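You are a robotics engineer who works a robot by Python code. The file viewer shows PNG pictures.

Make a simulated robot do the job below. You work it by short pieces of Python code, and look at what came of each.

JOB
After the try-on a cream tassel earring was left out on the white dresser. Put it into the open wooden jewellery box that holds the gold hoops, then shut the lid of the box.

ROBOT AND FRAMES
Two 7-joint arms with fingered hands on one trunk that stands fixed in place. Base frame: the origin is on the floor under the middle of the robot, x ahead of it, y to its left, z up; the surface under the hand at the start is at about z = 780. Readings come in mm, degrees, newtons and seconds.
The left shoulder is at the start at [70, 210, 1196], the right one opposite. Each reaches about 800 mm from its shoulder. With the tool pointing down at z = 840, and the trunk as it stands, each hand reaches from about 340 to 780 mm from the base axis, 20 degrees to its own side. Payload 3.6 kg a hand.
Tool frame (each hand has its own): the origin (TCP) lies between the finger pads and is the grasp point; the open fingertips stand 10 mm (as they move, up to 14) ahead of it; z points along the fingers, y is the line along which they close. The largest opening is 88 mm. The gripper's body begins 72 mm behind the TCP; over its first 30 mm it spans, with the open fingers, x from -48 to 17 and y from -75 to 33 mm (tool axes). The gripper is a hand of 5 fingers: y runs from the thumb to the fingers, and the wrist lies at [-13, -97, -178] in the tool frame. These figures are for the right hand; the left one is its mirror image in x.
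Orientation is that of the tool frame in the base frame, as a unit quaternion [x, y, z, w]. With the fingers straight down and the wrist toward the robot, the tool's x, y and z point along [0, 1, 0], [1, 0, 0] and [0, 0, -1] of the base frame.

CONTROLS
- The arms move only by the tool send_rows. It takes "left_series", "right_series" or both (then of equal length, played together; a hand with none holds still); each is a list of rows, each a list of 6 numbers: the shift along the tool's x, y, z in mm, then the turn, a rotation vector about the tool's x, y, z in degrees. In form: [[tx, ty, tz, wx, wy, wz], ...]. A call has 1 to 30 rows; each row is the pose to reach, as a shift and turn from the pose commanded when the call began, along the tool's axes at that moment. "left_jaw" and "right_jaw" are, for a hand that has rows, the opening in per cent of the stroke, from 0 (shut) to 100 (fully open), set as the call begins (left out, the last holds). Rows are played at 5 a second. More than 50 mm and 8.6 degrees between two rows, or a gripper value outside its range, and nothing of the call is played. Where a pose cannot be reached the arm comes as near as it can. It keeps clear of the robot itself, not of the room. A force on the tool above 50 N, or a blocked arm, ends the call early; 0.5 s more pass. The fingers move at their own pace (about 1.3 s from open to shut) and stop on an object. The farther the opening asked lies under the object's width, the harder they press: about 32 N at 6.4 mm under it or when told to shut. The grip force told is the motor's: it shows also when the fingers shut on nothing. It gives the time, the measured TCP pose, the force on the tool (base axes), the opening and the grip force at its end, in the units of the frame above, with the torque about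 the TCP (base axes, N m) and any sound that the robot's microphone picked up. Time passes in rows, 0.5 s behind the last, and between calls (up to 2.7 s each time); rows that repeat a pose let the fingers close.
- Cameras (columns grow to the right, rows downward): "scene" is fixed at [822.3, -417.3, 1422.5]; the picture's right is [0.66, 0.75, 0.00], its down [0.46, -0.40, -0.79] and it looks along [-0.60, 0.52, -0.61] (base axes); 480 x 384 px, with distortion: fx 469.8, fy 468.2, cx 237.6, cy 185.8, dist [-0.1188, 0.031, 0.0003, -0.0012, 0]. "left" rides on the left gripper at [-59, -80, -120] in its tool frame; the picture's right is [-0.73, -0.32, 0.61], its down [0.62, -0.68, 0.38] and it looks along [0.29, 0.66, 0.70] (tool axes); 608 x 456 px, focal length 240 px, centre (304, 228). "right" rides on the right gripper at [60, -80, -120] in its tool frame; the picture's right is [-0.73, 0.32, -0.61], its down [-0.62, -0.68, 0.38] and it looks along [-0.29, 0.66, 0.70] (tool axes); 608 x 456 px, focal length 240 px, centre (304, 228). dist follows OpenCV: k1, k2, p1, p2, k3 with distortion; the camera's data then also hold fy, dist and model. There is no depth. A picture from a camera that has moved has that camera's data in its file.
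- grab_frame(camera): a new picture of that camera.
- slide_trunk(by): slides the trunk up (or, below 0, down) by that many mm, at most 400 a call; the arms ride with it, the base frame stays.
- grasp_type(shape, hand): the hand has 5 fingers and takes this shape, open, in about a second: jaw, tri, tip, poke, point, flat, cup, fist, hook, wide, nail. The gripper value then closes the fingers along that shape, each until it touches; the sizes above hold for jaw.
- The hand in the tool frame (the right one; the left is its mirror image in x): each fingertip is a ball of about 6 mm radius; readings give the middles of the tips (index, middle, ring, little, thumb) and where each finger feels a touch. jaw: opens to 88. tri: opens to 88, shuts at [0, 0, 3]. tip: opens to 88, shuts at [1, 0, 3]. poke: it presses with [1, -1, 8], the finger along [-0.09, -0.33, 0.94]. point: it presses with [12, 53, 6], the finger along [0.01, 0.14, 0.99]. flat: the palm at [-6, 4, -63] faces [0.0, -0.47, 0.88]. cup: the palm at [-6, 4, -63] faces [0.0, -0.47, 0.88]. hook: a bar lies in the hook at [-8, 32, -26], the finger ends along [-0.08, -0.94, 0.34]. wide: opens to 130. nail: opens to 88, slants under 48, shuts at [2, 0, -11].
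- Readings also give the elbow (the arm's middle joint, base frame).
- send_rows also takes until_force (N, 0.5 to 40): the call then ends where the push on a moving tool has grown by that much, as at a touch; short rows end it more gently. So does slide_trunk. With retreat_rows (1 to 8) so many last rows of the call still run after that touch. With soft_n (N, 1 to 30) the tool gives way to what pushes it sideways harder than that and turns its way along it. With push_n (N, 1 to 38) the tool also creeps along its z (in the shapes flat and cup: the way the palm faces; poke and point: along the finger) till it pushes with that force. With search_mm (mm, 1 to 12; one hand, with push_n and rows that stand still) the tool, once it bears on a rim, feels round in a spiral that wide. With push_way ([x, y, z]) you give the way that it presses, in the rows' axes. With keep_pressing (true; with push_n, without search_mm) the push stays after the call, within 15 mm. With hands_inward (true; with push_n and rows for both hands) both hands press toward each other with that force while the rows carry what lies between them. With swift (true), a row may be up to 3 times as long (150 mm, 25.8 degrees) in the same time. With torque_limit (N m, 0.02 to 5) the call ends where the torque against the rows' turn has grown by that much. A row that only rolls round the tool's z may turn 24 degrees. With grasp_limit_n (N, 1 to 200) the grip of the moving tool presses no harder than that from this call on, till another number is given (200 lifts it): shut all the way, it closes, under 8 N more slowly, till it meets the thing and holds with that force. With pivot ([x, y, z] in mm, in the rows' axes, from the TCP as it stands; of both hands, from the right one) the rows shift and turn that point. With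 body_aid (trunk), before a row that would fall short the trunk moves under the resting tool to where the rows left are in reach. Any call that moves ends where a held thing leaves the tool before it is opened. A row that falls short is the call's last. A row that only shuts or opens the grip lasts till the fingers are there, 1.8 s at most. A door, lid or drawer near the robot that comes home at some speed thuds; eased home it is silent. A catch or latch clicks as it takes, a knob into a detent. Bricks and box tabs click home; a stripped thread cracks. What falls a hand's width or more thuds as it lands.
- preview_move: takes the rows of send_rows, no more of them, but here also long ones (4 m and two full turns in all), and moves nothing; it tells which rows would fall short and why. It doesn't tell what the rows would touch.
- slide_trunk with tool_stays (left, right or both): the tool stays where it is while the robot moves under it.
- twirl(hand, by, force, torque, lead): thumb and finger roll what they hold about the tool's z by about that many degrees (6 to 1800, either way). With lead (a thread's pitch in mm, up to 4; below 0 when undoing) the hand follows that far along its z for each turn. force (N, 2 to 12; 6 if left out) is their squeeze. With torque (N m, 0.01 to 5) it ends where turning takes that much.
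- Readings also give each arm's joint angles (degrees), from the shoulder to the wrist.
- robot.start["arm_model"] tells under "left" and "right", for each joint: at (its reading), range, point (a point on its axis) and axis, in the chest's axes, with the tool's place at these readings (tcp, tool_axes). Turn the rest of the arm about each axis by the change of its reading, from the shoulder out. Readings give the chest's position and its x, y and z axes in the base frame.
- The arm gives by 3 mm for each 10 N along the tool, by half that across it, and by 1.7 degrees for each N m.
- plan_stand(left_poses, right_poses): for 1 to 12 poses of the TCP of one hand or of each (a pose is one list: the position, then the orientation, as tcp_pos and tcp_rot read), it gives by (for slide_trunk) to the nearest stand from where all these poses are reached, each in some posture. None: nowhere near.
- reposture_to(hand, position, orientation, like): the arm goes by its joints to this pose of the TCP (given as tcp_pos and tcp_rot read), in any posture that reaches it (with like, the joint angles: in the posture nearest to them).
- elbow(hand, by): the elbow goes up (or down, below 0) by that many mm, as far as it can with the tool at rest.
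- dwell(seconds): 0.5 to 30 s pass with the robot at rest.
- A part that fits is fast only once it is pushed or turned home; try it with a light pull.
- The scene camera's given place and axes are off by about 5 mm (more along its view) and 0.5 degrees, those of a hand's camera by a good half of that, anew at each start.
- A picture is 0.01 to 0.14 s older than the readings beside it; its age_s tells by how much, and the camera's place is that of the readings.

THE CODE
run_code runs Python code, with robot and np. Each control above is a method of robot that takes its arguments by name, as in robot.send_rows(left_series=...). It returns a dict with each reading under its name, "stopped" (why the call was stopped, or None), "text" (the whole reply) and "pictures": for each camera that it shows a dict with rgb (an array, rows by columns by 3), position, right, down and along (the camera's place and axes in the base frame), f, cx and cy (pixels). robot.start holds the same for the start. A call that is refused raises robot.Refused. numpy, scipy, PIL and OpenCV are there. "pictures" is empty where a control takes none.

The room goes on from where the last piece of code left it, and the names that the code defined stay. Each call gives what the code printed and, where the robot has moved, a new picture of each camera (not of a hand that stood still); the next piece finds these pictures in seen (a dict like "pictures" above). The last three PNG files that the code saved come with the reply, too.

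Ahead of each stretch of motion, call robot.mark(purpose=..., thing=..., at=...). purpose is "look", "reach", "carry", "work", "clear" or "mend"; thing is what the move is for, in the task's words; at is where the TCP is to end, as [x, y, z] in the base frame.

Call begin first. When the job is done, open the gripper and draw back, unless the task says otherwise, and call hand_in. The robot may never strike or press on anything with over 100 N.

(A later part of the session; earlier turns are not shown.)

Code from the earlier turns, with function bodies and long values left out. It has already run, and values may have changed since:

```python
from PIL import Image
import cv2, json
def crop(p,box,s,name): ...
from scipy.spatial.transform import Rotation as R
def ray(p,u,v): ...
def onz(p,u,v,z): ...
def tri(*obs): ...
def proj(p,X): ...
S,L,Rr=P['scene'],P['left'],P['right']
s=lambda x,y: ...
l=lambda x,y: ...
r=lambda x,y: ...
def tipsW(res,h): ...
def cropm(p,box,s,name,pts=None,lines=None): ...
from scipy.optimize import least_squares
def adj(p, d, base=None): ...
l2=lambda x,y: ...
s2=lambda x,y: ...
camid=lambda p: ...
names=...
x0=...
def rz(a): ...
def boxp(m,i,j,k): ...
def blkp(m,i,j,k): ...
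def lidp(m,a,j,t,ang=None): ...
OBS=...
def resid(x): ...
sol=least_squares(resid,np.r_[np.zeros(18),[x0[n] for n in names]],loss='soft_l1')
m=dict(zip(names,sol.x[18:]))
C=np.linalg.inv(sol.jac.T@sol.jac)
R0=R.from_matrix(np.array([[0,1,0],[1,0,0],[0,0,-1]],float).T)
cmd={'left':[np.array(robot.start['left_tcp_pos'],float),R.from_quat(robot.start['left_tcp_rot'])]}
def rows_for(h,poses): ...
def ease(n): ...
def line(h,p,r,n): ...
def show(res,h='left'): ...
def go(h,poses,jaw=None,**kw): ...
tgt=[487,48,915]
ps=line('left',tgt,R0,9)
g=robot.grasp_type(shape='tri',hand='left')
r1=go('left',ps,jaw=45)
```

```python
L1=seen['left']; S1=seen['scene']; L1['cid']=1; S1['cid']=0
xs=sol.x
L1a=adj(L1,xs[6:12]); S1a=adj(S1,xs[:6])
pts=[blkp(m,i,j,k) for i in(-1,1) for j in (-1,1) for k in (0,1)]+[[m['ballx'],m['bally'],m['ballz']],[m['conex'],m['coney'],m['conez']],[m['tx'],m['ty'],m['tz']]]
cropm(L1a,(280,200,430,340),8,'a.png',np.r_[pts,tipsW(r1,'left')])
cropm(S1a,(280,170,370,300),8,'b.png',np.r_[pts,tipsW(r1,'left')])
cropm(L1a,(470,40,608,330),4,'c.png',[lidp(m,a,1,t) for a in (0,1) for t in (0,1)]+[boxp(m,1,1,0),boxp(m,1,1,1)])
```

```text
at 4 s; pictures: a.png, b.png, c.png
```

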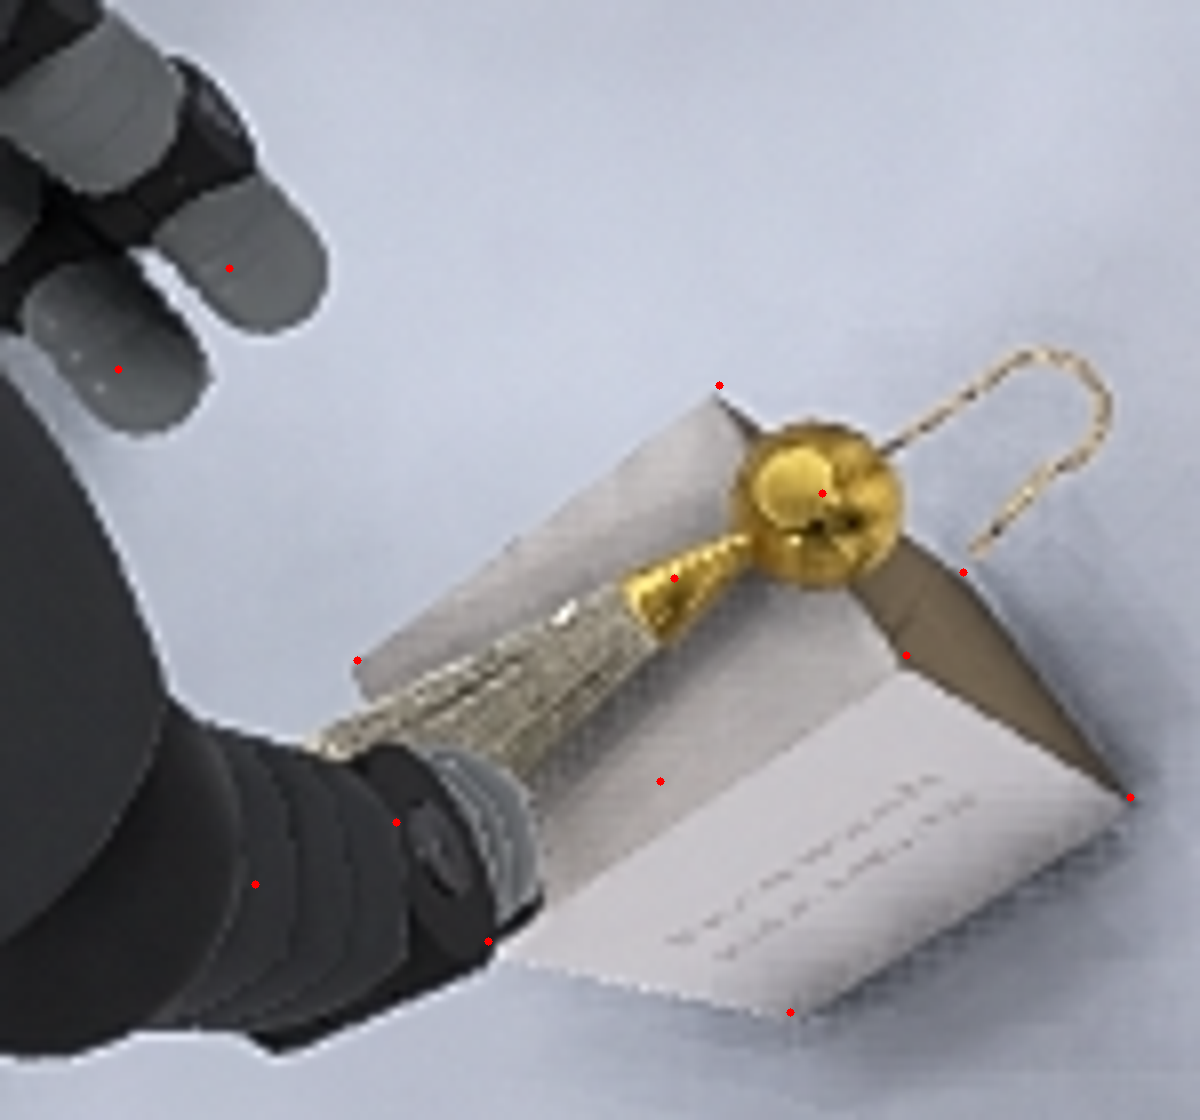

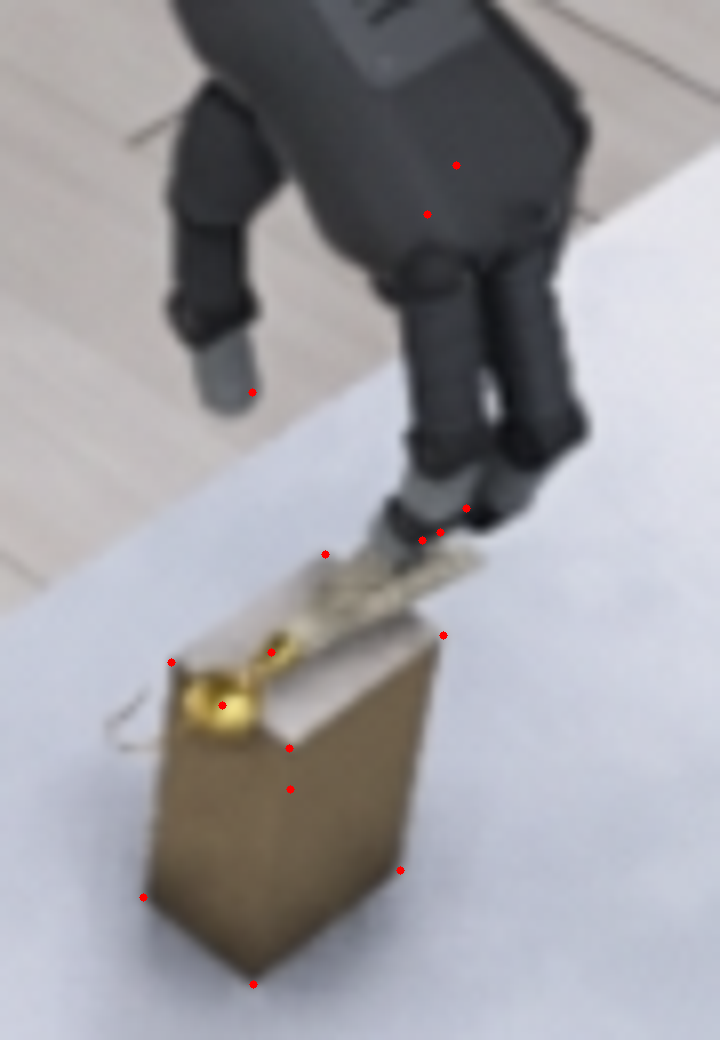

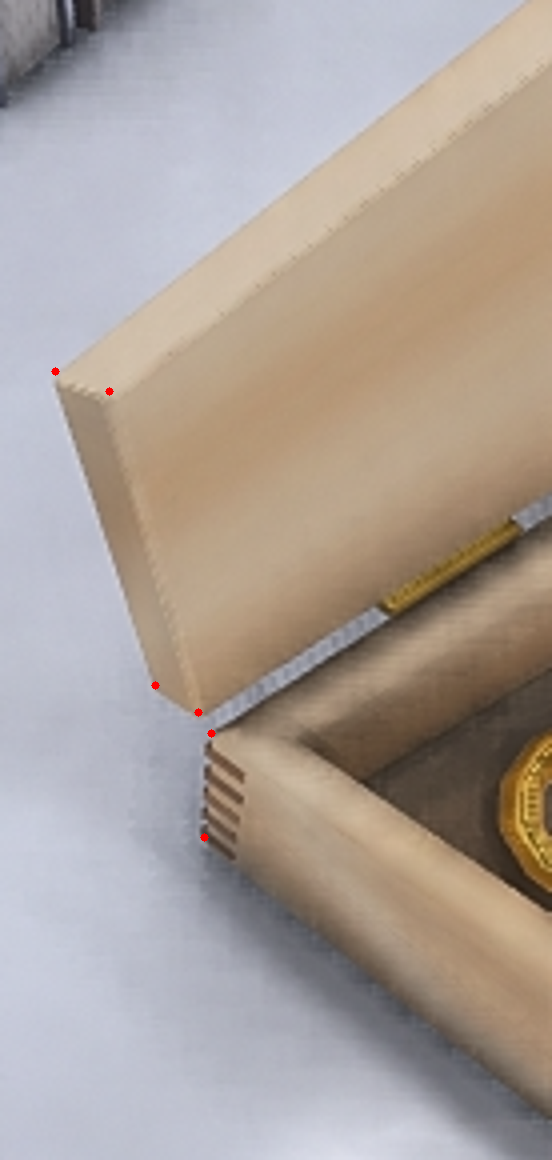

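```python
la=lambda x,y:(L1,280+x/8-.5,200+y/8-.5)
lc=lambda x,y:(L1,470+x/4-.5,40+y/4-.5)
sa=lambda x,y:(S1,280+x/8-.5,170+y/8-.5)
OBS1=[
(lambda m:[m['ballx'],m['bally'],m['ballz']],[la(817,505)],1),
(lambda m:[m['conex'],m['coney'],m['conez']],[la(672,595)],1.5),
(lambda m:blkp(m,1,-1,1),[la(715,393)],.7),
(lambda m:blkp(m,-1,-1,1),[la(903,665)],.7),
(lambda m:blkp(m,1,1,1),[la(350,670)],1),
(lambda m:blkp(m,-1,-1,0),[la(1133,800)],.7),
(lambda m:blkp(m,-1,1,0),[la(795,1022)],1),
(lambda m:blkp(m,1,-1,0),[la(965,578)],1),
(lambda m:lidp(m,1,1,0),[lc(108,400)],1),
(lambda m:lidp(m,1,1,1),[lc(54,380)],1),
(lambda m:lidp(m,0,1,0),[lc(200,717)],1),
(lambda m:lidp(m,0,1,1),[lc(155,690)],1),
(lambda m:boxp(m,1,1,1),[lc(210,737)],1),
(lambda m:boxp(m,1,1,0),[lc(202,843)],1),
]
OBSb=OBS+OBS1
def fit(O,xinit):
    global OBS
    keep=OBS; OBS=O
    so=least_squares(resid,xinit,loss='soft_l1'); rr=resid(so.x); OBS=keep
    mm=dict(zip(names,so.x[18:]))
    print(np.round(so.x[:18].reshape(3,6),2)); print({k:round(float(v),1) for k,v in mm.items()}); print(np.round(rr[-50:],1))
    return so,mm
sol1,m1=fit(OBSb,sol.x)
T1=tipsW(r1,'left');T0=tipsW(robot.start,'left')
sb=lambda x,y:(S,310+x/10-.5,50+y/10-.5)
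OT=[(lambda m:T1[0],[la(262,268)],4),(lambda m:T1[1],[la(143,368)],4),(lambda m:T1[4],[sa(227,383)],2),(lambda m:T0[4],[sb(192,445)],3),(lambda m:T0[0],[sb(700,700)],3)]
sol2,m2=fit(OBSb+OT,sol1.x)
for so,mm in((sol1,m1),(sol2,m2)):
    La=adj(L1,so.x[6:12]); zt=mm['zt']+mm['kh']
    print('top',zt)
    for q in [(620,588),(660,645),(450,665),(530,770),(305,745),(1045,350),(1112,405),(730,505),(905,500)]:
        print(q,np.round(onz(La,*la(*q)[1:],zt+5),1))
```

```text
[[-2.63 -1.77 -0.47  0.15 -0.45 -0.25]
 [-0.08  2.35  1.56 -0.25  0.05  0.5 ]
 [ 1.21 -0.39  2.29  0.03  0.32  0.02]]
{'zt': 784.3, 'bx': 426.7, 'by': -152.2, 'byaw': 0.2, 'bw': 72.8, 'bl': 171.4, 'bh': 53.9, 'kx': 486.7, 'ky': 45.2, 'kyaw': 0.5, 'kw': 32.9, 'kl': 49.0, 'kh': 75.3, 'ang': 100.1, 'lt': 8.0, 'hx': 2.2, 'hz': 4.5, 'ballx': 486.7, 'bally': 18.5, 'ballz': 861.1, 'conex': 485.9, 'coney': 33.7, 'conez': 865.7, 'tx': 485.9, 'ty': 87.8, 'tz': 865.8}
[ 0.6  1.   0.6  0.2 -0.1  0.  -0.5 -0.   0.1  0.4 -0.3  0.6  0.1 -0.4
  1.1 -0.7 -0.6 -0.4  0.  -0.1 -0.  -0.1 -0.4 -0.7  0.4  0.   0.2  0.2
  0.4  0.8 -1.  -0.9 -0.6 -0.1  0.4 -1.3 -0.7 -0.   1.2  0.6 -1.2  0.2
  2.5  0.6 -0.2  0.9  0.2  1.6  0.1  0.9]
[[-0.45 -0.88 -2.87  0.18 -0.32 -0.21]
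 [-2.52  3.68  4.87 -0.2   0.01  0.53]
 [ 0.2  -2.14  2.44  0.07  0.32  0.1 ]]
{'zt': 782.1, 'bx': 428.8, 'by': -149.3, 'byaw': 0.1, 'bw': 73.3, 'bl': 172.5, 'bh': 53.9, 'kx': 489.2, 'ky': 49.0, 'kyaw': 0.4, 'kw': 33.0, 'kl': 49.2, 'kh': 75.6, 'ang': 100.1, 'lt': 8.0, 'hx': 2.2, 'hz': 4.5, 'ballx': 489.2, 'bally': 22.2, 'ballz': 859.2, 'conex': 488.4, 'coney': 37.4, 'conez': 863.8, 'tx': 488.4, 'ty': 91.6, 'tz': 863.9}
[-0.4  0.8  0.  -0.3  1.1 -0.5 -0.6 -0.3  0.  -0.1  0.  -0.1 -0.4 -0.8
  0.5  0.1  0.2  0.2  0.4  1.  -1.1 -0.4  0.1 -0.   0.4  0.5  0.8  0.5
 -0.3  0.5 -0.1 -0.2 -0.3 -0.6  0.5 -0.9 -0.6 -1.3  1.8  1.9 -1.   0.1
  2.6  0.1 -1.1  1.   0.3  1.6  0.5  0.4]
top 859.6783667107195
(620, 588) [489.8  38.2 864.7]
(660, 645) [482.8  37.6 864.7]
(450, 665) [494.   57.5 864.7]
(530, 770) [480.2  55.  864.7]
(305, 745) [496.5  76.1 864.7]
(1045, 350) [484.3  -6.1 864.7]
(1112, 405) [476.8  -7.3 864.7]
(730, 505) [490.1  24.8 864.7]
(905, 500) [480.5  11.4 864.7]
top 857.6856548372655
(620, 588) [492.4  42.  862.7]
(660, 645) [485.3  41.5 862.7]
(450, 665) [496.6  61.4 862.7]
(530, 770) [482.7  58.9 862.7]
(305, 745) [499.1  80.1 862.7]
(1045, 350) [486.9  -2.4 862.7]
(1112, 405) [479.3  -3.7 862.7]
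(730, 505) [492.6  28.6 862.7]
(905, 500) [483.1  15.1 862.7]
at 4 s; pictures: none, as the robot has not moved
```

```python
tgt=[488.3,52,869.5]
robot.mark(purpose='reach',thing='cream tassel earring',at=tgt)
r2=go('left',line('left',tgt,R0,8),jaw=29,until_force=3); show(r2)
L2=r2['pictures']['left'];S2=r2['pictures']['scene'];L2['cid']=1;S2['cid']=0
cropm(adj(L2,sol2.x[6:12]),(260,180,430,330),7,'a.png',np.r_[[blkp(m2,i,j,1) for i in(-1,1) for j in (-1,1)],tipsW(r2,'left')])
cropm(adj(S2,sol2.x[:6]),(280,190,370,300),9,'b.png',tipsW(r2,'left'))
```

```text
stopped None
  time_s 6.2
  left_tcp_pos [488.2, 53.6, 869.7]
  left_tcp_rot [0.707, 0.707, 0.0, -0.001]
  left_ft_force [0.2, 0.0, 0.3]
  left_torque [-0.01, -0.03, 0.03]
  left_opening 23.4
  left_finger_force 0.0
  left_shape tri
  left_fingertips [[-7.4, 18.3, 4.4], [7.2, 19.0, 3.4], [21.2, -5.4, -46.1], [29.2, -6.8, -52.3], [-0.5, -18.2, 3.5]]
  left_joint angles [95.0, 24.0, -124.4, 112.9, 39.5, -65.4, 110.3]
  left_elbow [359.8, 312.9, 1205.7]
  left joints allow a turn about the tool's z of [60.0, -110.0]
  chest position [2.7, -0.4, 1196.2]
Traceback (most recent call last):
  File "code8", line 5, in <module>
    L2=r2['pictures']['left'];S2=r2['pictures']['scene'];L2['cid']=1;S2['cid']=0
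       ~~~~~~~~~~~~~~^^^^^^^^
KeyError: 'left'
at 6 s; pictures: scene, left
```

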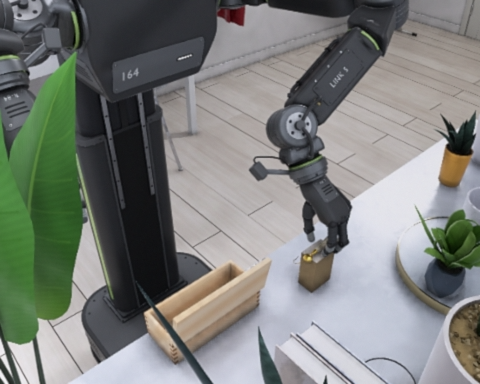

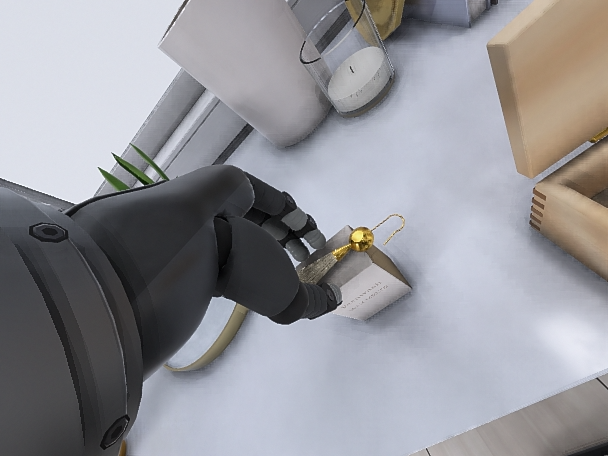

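```python
L2=seen['left'];S2=seen['scene'];L2['cid']=1;S2['cid']=0
cropm(adj(L2,sol2.x[6:12]),(260,180,430,330),7,'a.png',np.r_[[blkp(m2,i,j,1) for i in(-1,1) for j in (-1,1)],tipsW(r2,'left')])
cropm(adj(S2,sol2.x[:6]),(280,190,370,300),9,'b.png',tipsW(r2,'left'))
```

```text
at 6 s; pictures: a.png, b.png
```

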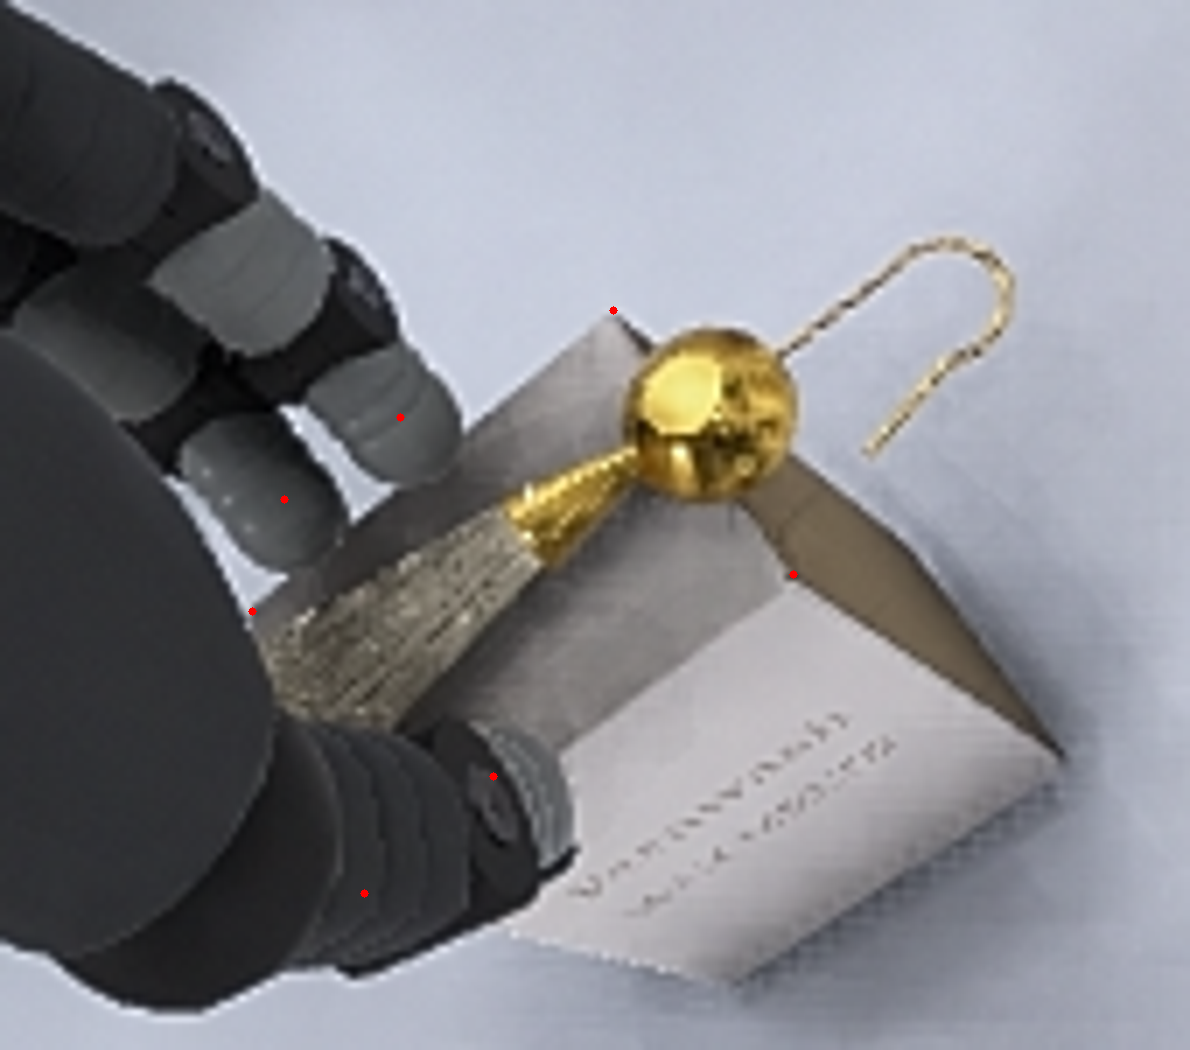

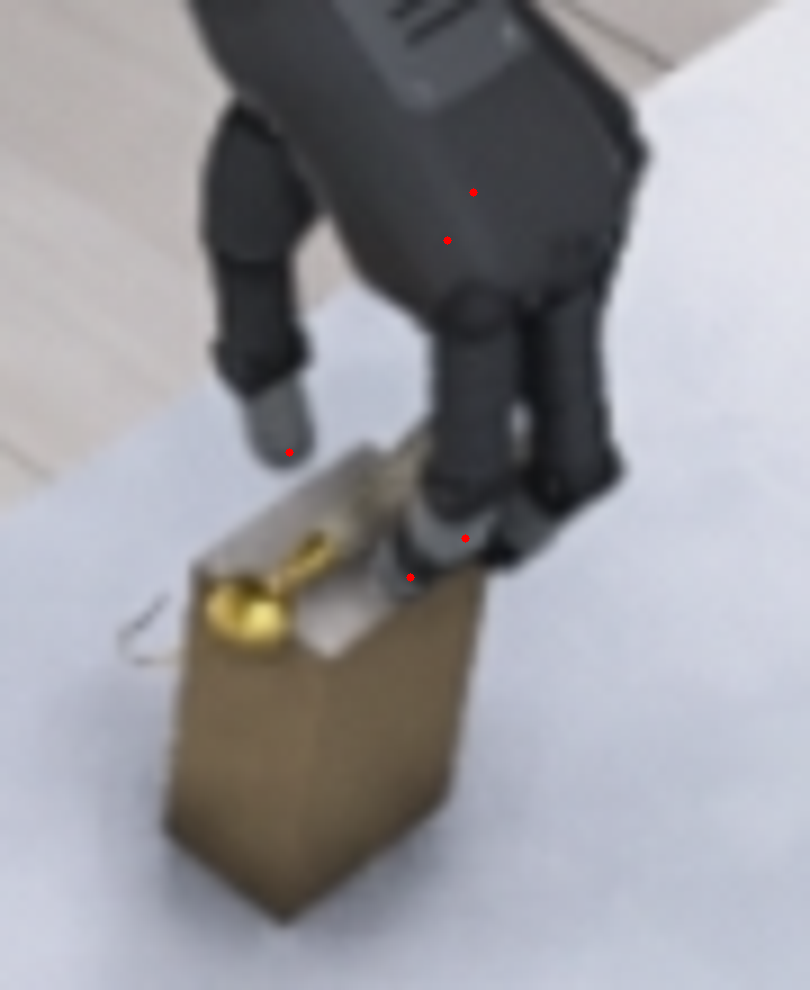

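```python
tgt=[488.5,52,868.0]
robot.mark(purpose='reach',thing='cream tassel earring',at=tgt)
r3=go('left',[(tgt,R0)]*6,jaw=0,grasp_limit_n=6); print(r3['text'])
```

```text
time_s: 7.8
left_tcp_pos: [487.1, 53.4, 869.4]
left_tcp_rot: [0.707, 0.707, 0.0, -0.001]
left_ft_force: [0.8, 0.1, 5.3]
left_mean force: [0.12, 0.03, 2.02]
left_torque: [-0.01, 0.05, 0.01]
left_opening: 1.8
left_finger_force: 5.4
left_shape: tri
left_fingertips: [[-8.1, 3.8, 3.5], [6.9, 7.0, 2.3], [21.2, -6.1, -49.7], [31.4, -6.3, -56.0], [0.3, -7.2, 1.9]]
left_touch: [[-7.2, -0.7, 5.5], [8.0, 3.0, 7.1], -, -, [-0.5, -4.6, 6.1]]
left_joint angles: [95.0, 24.0, -124.4, 112.9, 39.5, -65.4, 110.3]
left_elbow: [359.8, 312.9, 1205.7]
right_tcp_pos: [401.5, -314.3, 1114.1]
right_tcp_rot: [0.707, 0.707, 0.001, -0.001]
right_ft_force: [0.1, -0.6, 0.0]
right_mean force: [0.24, -0.04, -0.21]
right_torque: [0.02, -0.03, 0.03]
right_opening: 87.5
right_finger_force: 0.0
right_shape: jaw
right_fingertips: [[5.5, 49.2, 1.9], [-9.4, 50.0, 3.2], [-23.9, 49.6, -0.1], [-35.5, 48.3, -15.6], [-0.3, -50.2, 0.7]]
right_joint angles: [54.0, 89.4, -31.0, 136.1, 79.4, -80.7, 47.3]
right_elbow: [97.1, -517.2, 1209.5]
left joints allow a turn about the tool's z of: [60.0, -110.0]
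trunk travel left (down, up): [-732.0, 208.0]
chest position: [2.2, -0.4, 1196.3]
chest axes: [[1.0, 0.0, -0.0019], [0.0, 1.0, 0.0011], [0.0019, -0.0011, 1.0]]
at 8 s; pictures: scene, left
```

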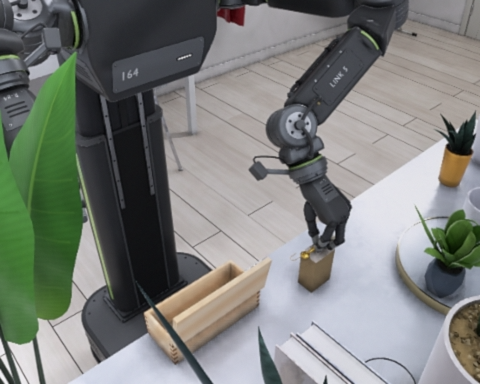

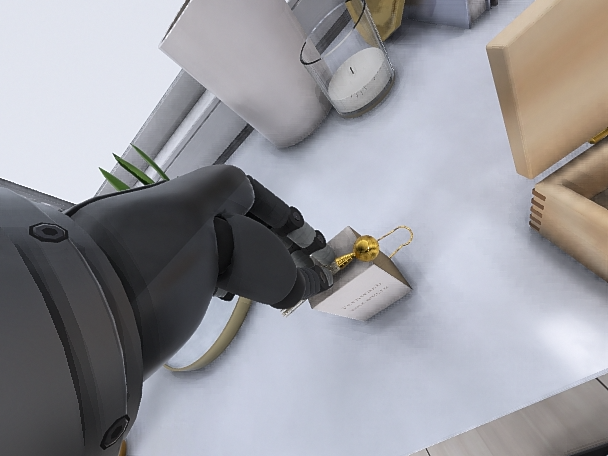

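```python
L3=seen['left'];S3=seen['scene'];L3['cid']=1;S3['cid']=0
cropm(adj(L3,sol2.x[6:12]),(260,190,430,340),7,'a.png',np.r_[[blkp(m2,i,j,1) for i in(-1,1) for j in (-1,1)],tipsW(r3,'left')])
cropm(adj(S3,sol2.x[:6]),(280,190,370,300),9,'b.png',tipsW(r3,'left'))
lb=lambda x,y:(L2,260+x/7-.5,180+y/7-.5)
OBS2=[
(lambda m:[m['ballx'],m['bally'],m['ballz']],[lb(711,414)],1),
(lambda m:[m['conex'],m['coney'],m['conez']],[lb(555,512)],1.5),
(lambda m:blkp(m,1,-1,1),[lb(613,313)],.7),
(lambda m:blkp(m,-1,-1,1),[lb(790,580)],.7),
(lambda m:blkp(m,-1,-1,0),[lb(1067,762)],.7),
(lambda m:blkp(m,-1,1,0),[lb(733,988)],1),
(lambda m:blkp(m,1,-1,0),[lb(912,548)],1),
]
sol3,m3=fit(OBSb+OT+OBS2,sol2.x)
La=[adj(p,sol3.x[6:12]) for p in (L,L1,L2)]; Sa=adj(S,sol3.x[:6])
def T_(o): return (Sa if o[0] is S else La[[L is o[0],L1 is o[0],L2 is o[0]].index(True)],o[1],o[2])
print('hook tip',tri(T_(l(838,352)),T_(la(975,552)),T_(lb(868,457)),T_(s2(188,478))))
print('cone tip',tri(T_(l(645,358)),T_(la(748,542)),T_(lb(635,455)),T_(s2(365,455))))
print('cone base',tri(T_(l(572,402)),T_(la(640,615)),T_(lb(525,540)),T_(s2(440,392))))
print('tassel far corner',tri(T_(l(198,545)),T_(s2(775,250))))
print('tassel near corner',tri(T_(l(308,675)),T_(s2(620,165))))
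```

```text
[[-0.18 -1.44 -4.24  0.12 -0.35 -0.26]
 [-2.42  3.71  5.19 -0.24  0.    0.56]
 [ 0.63 -2.03  2.14  0.06  0.32  0.06]]
{'zt': 780.6, 'bx': 428.9, 'by': -149.5, 'byaw': 0.1, 'bw': 73.5, 'bl': 172.9, 'bh': 54.6, 'kx': 489.2, 'ky': 49.4, 'kyaw': 0.3, 'kw': 33.1, 'kl': 49.1, 'kh': 76.6, 'ang': 100.0, 'lt': 8.0, 'hx': 2.2, 'hz': 4.6, 'ballx': 489.3, 'bally': 22.4, 'ballz': 858.6, 'conex': 488.5, 'coney': 37.8, 'conez': 863.1, 'tx': 488.5, 'ty': 91.9, 'tz': 863.4}
[ 0.6  0.1  0.3  0.2  0.6  1.  -0.6 -0.4  0.1 -0.1  0.3  0.4  0.6  0.5
 -0.2  0.4 -0.  -0.   0.   0.2 -0.4 -0.1 -0.2  1.  -0.6 -0.6 -1.2 -1.2
 -1.9 -2.5 -2.  -0.1 -0.5 -0.8  0.3 -1.  -0.7 -1.2  1.9  2.1 -1.2  0.
  2.8  0.3 -1.   0.9  0.3  1.6  0.3  0.1]
hook tip (array([476.8,  13.1, 859.6]), [0.8, 0.3, 0.7, 0.1])
cone tip (array([489.2,  29.8, 861.3]), [0.2, 0.4, 0.3, 0.4])
cone base (array([488.8,  41.9, 863.3]), [0.8, 0.4, 0.7, 1.4])
tassel far corner (array([500.2,  93.2, 863.2]), [0.2, 0.2])
tassel near corner (array([476.9,  92.1, 861.8]), [0.7, 0.7])
at 8 s; pictures: a.png, b.png
```

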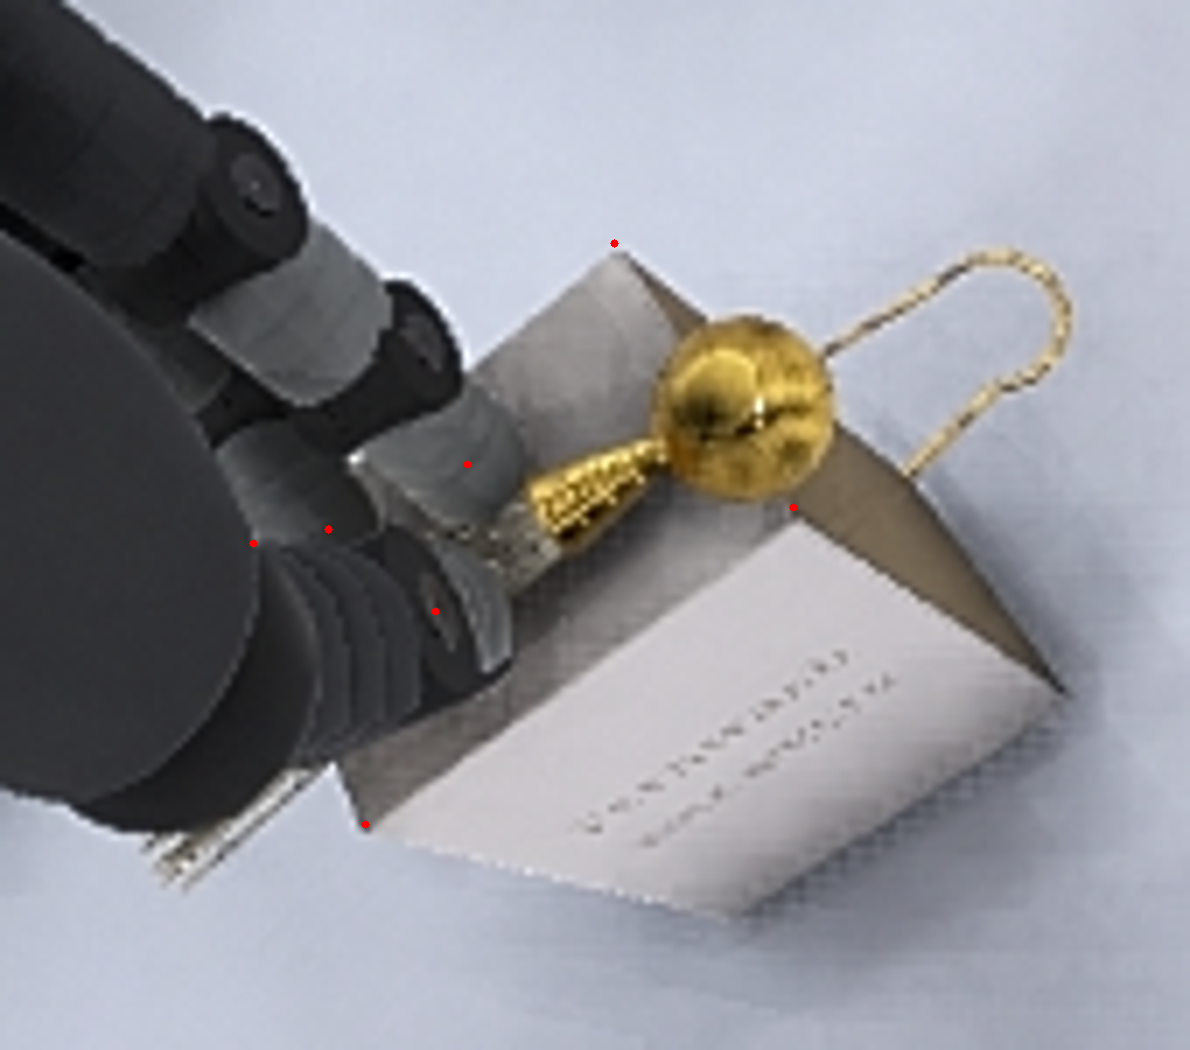

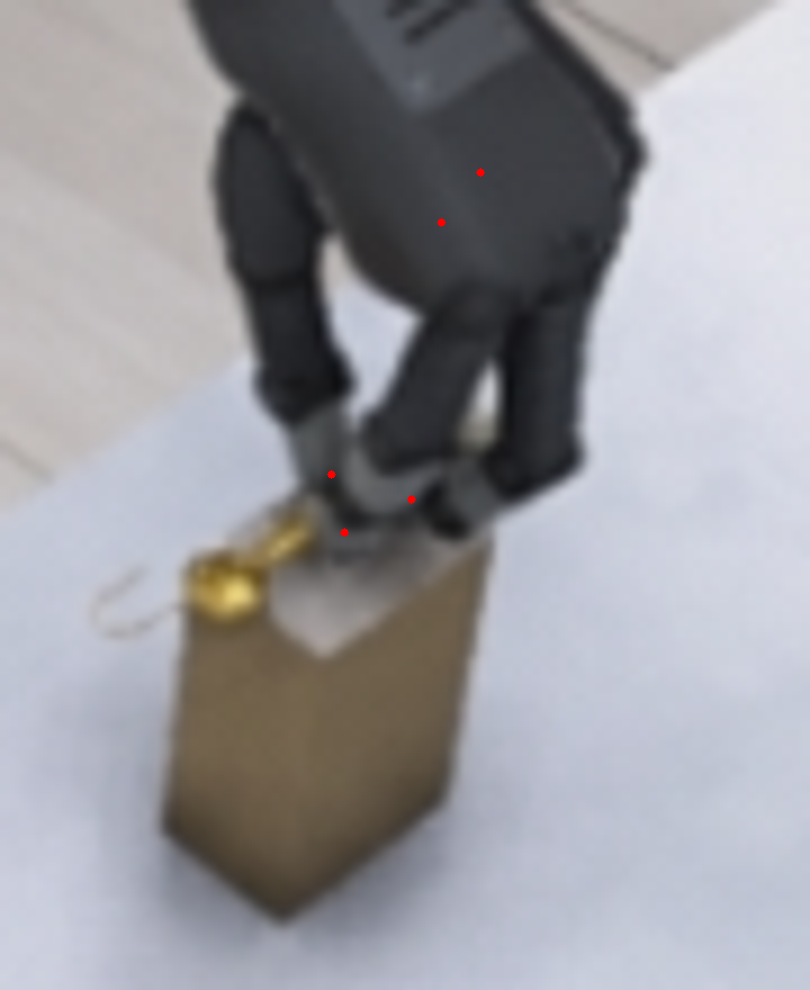

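```python
tgt=[487.5,51,868.0]
robot.mark(purpose='mend',thing='cream tassel earring',at=tgt)
r4=go('left',[(tgt,R0)]*2,jaw=22); show(r4)
L4=robot.grab_frame(camera='left')['pictures']['left']
cropm(adj(L4,sol3.x[6:12]),(260,190,430,340),7,'a.png',np.r_[[blkp(m3,i,j,1) for i in(-1,1) for j in (-1,1)],tipsW(r4,'left')])
```

```text
stopped None
  time_s 8.8
  left_tcp_pos [486.7, 53.2, 868.9]
  left_tcp_rot [0.707, 0.707, 0.0, -0.001]
  left_ft_force [0.1, 0.1, -0.4]
  left_torque [0.03, 0.03, -0.01]
  left_opening 19.5
  left_finger_force 0.1
  left_shape tri
  left_fingertips [[-6.7, 16.1, 3.1], [7.0, 16.5, 3.4], [21.7, -7.3, -48.2], [30.1, -7.6, -52.9], [0.2, -16.9, 1.3]]
  left_joint angles [94.8, 23.8, -124.3, 112.8, 39.4, -65.6, 110.5]
  left_elbow [359.2, 307.9, 1203.0]
  left joints allow a turn about the tool's z of [60.0, -110.0]
  chest position [2.6, -0.4, 1196.2]
at 9 s; pictures: scene, left, a.png
```

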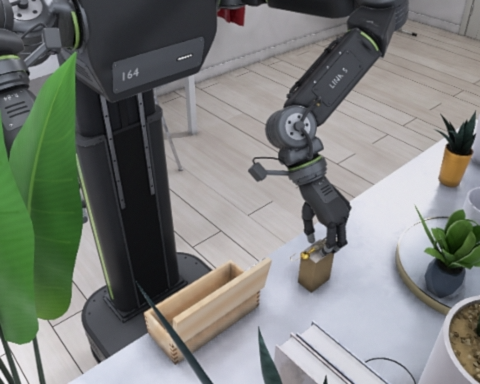

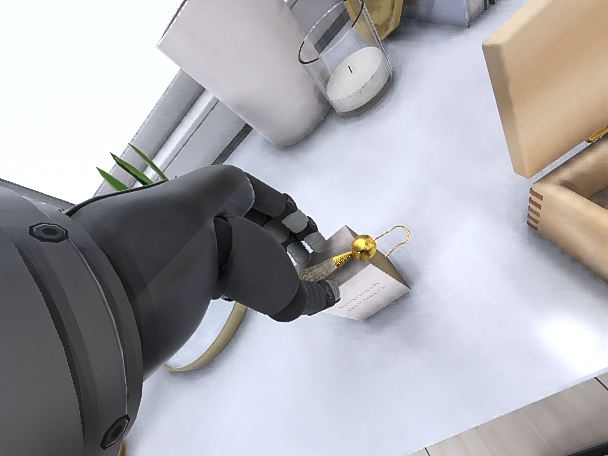

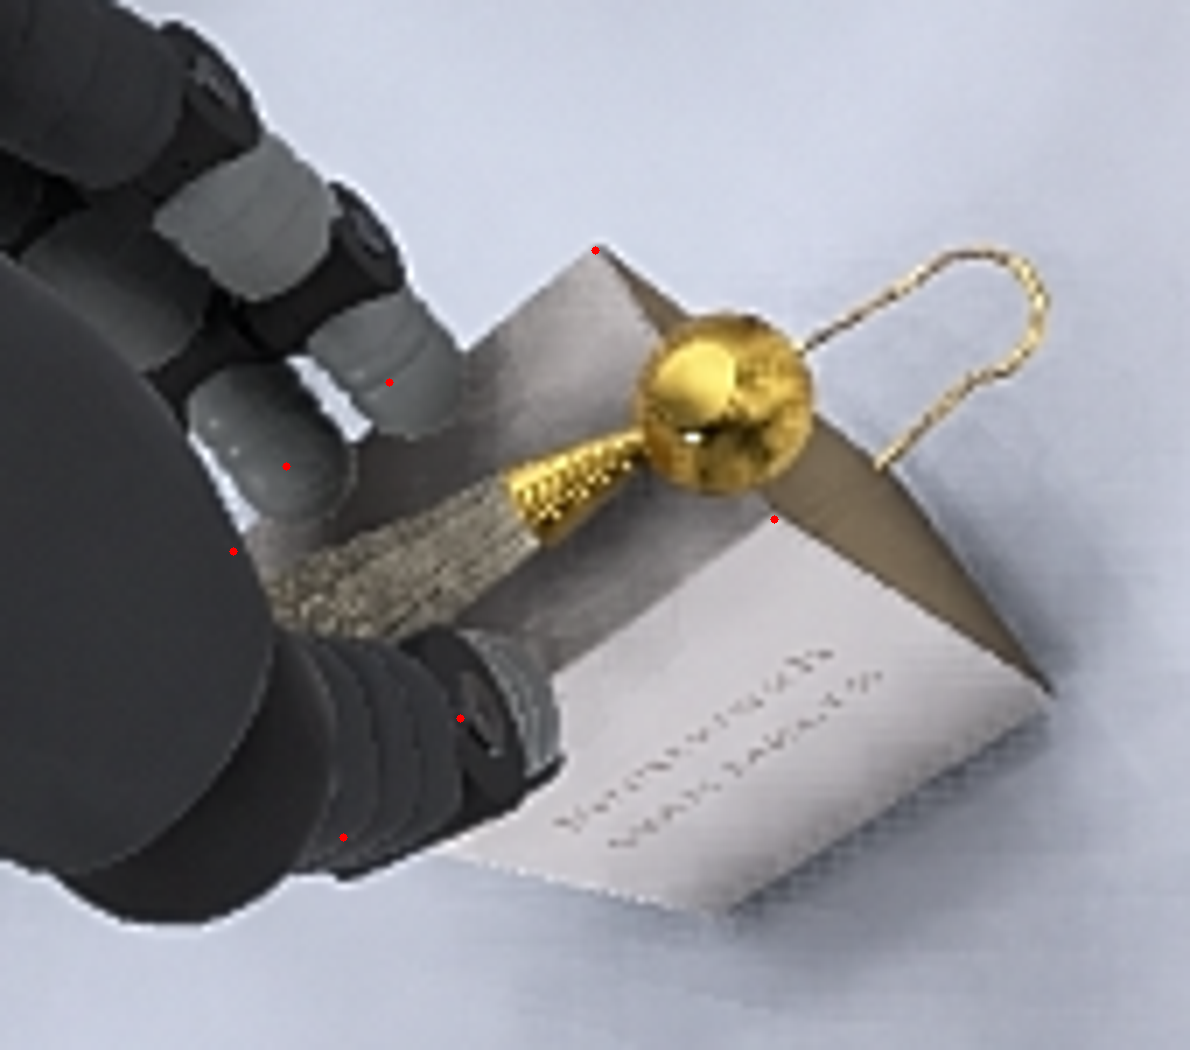

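```python
robot.mark(purpose='mend',thing='cream tassel earring',at=[487,52,865])
ps=[([487.3,51,z],R0) for z in (866.8,865.8,865,864.2,863.4,862.6,861.8)]
r5=go('left',ps,until_force=1.5); print(r5['text'])
L5=robot.grab_frame(camera='left')['pictures']['left']
cropm(adj(L5,sol3.x[6:12]),(260,190,430,340),7,'a.png',np.r_[[blkp(m3,i,j,1) for i in(-1,1) for j in (-1,1)],tipsW(r5,'left')])
```

```text
time_s: 9.8
left_tcp_pos: [486.4, 53.3, 868.6]
left_tcp_rot: [0.707, 0.707, 0.0, -0.001]
left_ft_force: [-0.5, 0.7, -0.1]
left_torque: [-0.02, -0.02, 0.03]
left_opening: 18.9
left_finger_force: 0.1
left_shape: tri
left_fingertips: [[-7.3, 15.4, 3.0], [7.0, 16.5, 3.4], [21.3, -6.1, -47.1], [30.5, -7.1, -52.3], [0.7, -16.3, 2.4]]
left_joint angles: [94.7, 23.9, -124.3, 112.9, 39.3, -65.6, 110.5]
left_elbow: [360.5, 311.9, 1207.8]
right_tcp_pos: [401.9, -314.2, 1114.1]
right_tcp_rot: [0.707, 0.707, 0.0, -0.001]
right_ft_force: [-0.3, 0.7, -0.6]
right_torque: [-0.03, -0.01, 0.01]
right_opening: 87.5
right_finger_force: 0.0
right_shape: jaw
right_fingertips: [[5.5, 49.2, 1.9], [-9.4, 50.0, 3.2], [-23.9, 49.6, -0.1], [-35.5, 48.3, -15.6], [-0.3, -50.2, 0.7]]
right_joint angles: [54.0, 89.4, -31.0, 136.1, 79.4, -80.7, 47.2]
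right_elbow: [99.2, -516.9, 1206.3]
left joints allow a turn about the tool's z of: [60.0, -110.0]
trunk travel left (down, up): [-732.0, 208.0]
chest position: [2.8, -0.4, 1196.2]
chest axes: [[1.0, 0.0, -0.0024], [0.0, 1.0, 0.0011], [0.0024, -0.0011, 1.0]]
stopped in row 3 (left hand): the force on the tool changed by as much as was asked; the commanded pose now lies on the row's line, as far along as the tool got
at 10 s; pictures: scene, a.png
```

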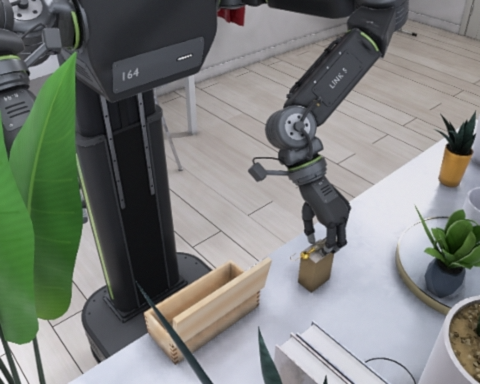

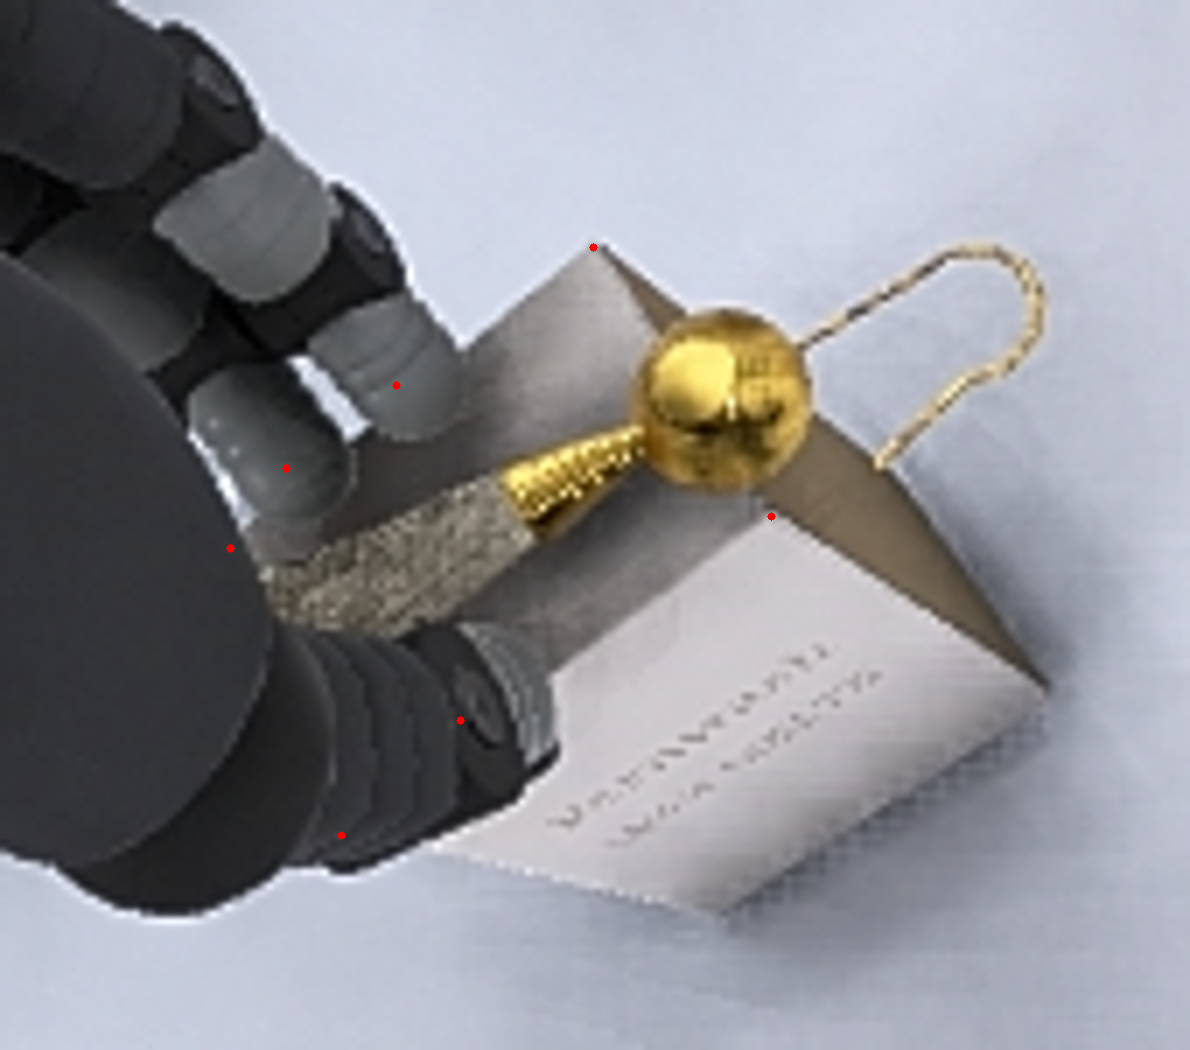

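```python
robot.mark(purpose='mend',thing='cream tassel earring',at=[487,52,865])
r6=robot.send_rows(left_series=[[0,0,0,0,0,0]]*4,push_n=2); show(r6)
cmd['left']=[np.array(r6['left_tcp_pos']),R0]
print(r6['text'][-400:])
L6=robot.grab_frame(camera='left')['pictures']['left']
cropm(adj(L6,sol3.x[6:12]),(260,170,430,320),7,'a.png',np.r_[[blkp(m3,i,j,1) for i in(-1,1) for j in (-1,1)],tipsW(r6,'left')])
```

```text
stopped None
  time_s 10.8
  left_tcp_pos [486.9, 53.0, 868.7]
  left_tcp_rot [0.707, 0.707, 0.0, 0.001]
  left_ft_force [0.7, -0.1, 3.3]
  left_mean force [0.25, -0.46, 1.42]
  left_torque [0.0, -0.07, 0.0]
  left_opening 19.0
  left_finger_force 0.1
  left_shape tri
  left_fingertips [[-7.3, 15.4, 3.0], [7.0, 16.5, 3.4], [21.3, -6.1, -47.1], [30.5, -7.1, -52.3], [0.7, -16.3, 2.4]]
  left_touch [[-7.7, 16.0, 9.4], None, None, None, None]
  left_joint angles [94.5, 23.9, -124.3, 112.8, 39.0, -65.7, 110.6]
  left_elbow [362.6, 310.6, 1202.2]
  left joints allow a turn about the tool's z of [60.0, -110.0]
  chest position [2.3, -0.3, 1196.3]
.4, 50.0, 3.2], [-23.9, 49.6, -0.1], [-35.5, 48.3, -15.6], [-0.3, -50.2, 0.7]]
right_joint angles: [54.0, 89.4, -31.0, 136.1, 79.4, -80.7, 47.2]
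right_elbow: [100.0, -518.9, 1207.0]
left joints allow a turn about the tool's z of: [60.0, -110.0]
trunk travel left (down, up): [-732.0, 208.0]
chest position: [2.3, -0.3, 1196.3]
chest axes: [[1.0, 0.0, -0.002], [0.0, 1.0, 0.001], [0.002, -0.001, 1.0]]
at 11 s; pictures: scene, a.png
```

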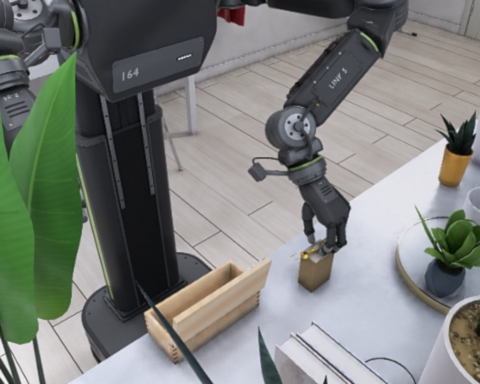

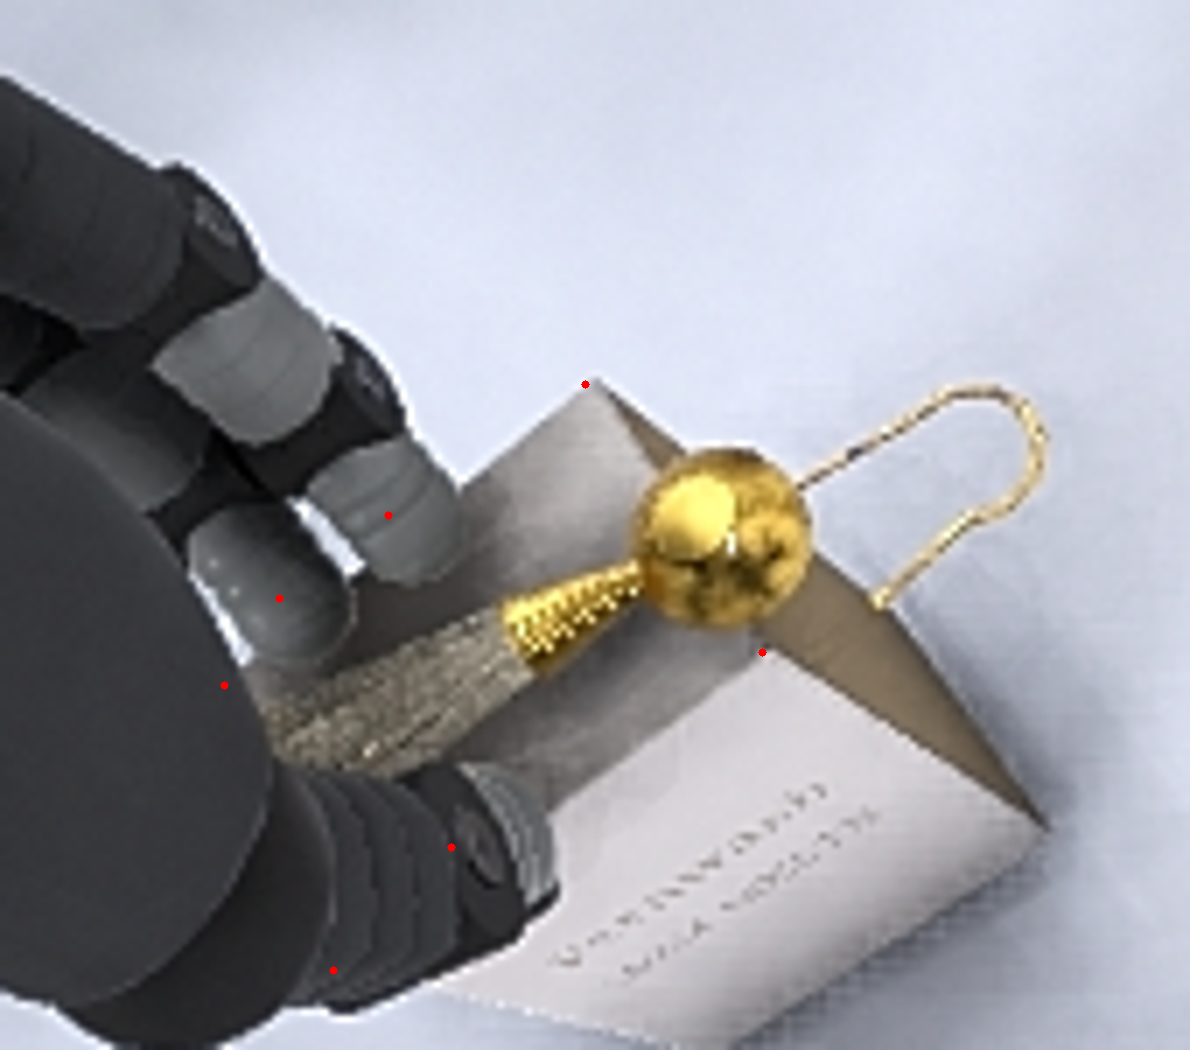

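```python
robot.mark(purpose='mend',thing='cream tassel earring',at=[487,52,886])
r7=go('left',line('left',[487,52,886],R0,3))
g=robot.grasp_type(shape='nail',hand='left'); print(g['left_fingertips'])
r7=go('left',line('left',[487,52,880],R0,5),jaw=25); show(r7)
L7=robot.grab_frame(camera='left')['pictures']['left'];S7=robot.grab_frame(camera='scene')['pictures']['scene']
cropm(adj(L7,sol3.x[6:12]),(240,170,430,340),6,'a.png',np.r_[[blkp(m3,i,j,1) for i in(-1,1) for j in (-1,1)],tipsW(r7,'left')])
cropm(adj(S7,sol3.x[:6]),(280,170,370,300),8,'b.png',tipsW(r7,'left'))
```

```text
[[-1.1, 49.3, 1.6], [8.2, -2.9, -36.7], [21.3, -6.1, -47.1], [30.5, -7.1, -52.3], [-0.2, -49.0, 1.1]]
stopped None
  time_s 15.8
  left_tcp_pos [486.6, 52.1, 878.1]
  left_tcp_rot [0.707, 0.707, 0.0, -0.001]
  left_ft_force [0.1, 0.1, 0.1]
  left_torque [0.02, 0.01, 0.0]
  left_opening 22.7
  left_finger_force 0.0
  left_shape nail
  left_fingertips [[-1.6, 16.8, -11.4], [6.6, -2.1, -38.7], [21.0, -6.6, -46.0], [30.0, -7.8, -51.7], [-2.3, -17.8, -11.4]]
  left_joint angles [95.4, 24.3, -123.2, 113.7, 40.5, -66.4, 109.6]
  left_elbow [361.4, 312.9, 1208.2]
  left joints allow a turn about the tool's z of [60.0, -110.0]
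  chest position [2.6, -0.4, 1196.2]
at 16 s; pictures: scene, left, a.png, b.png
```

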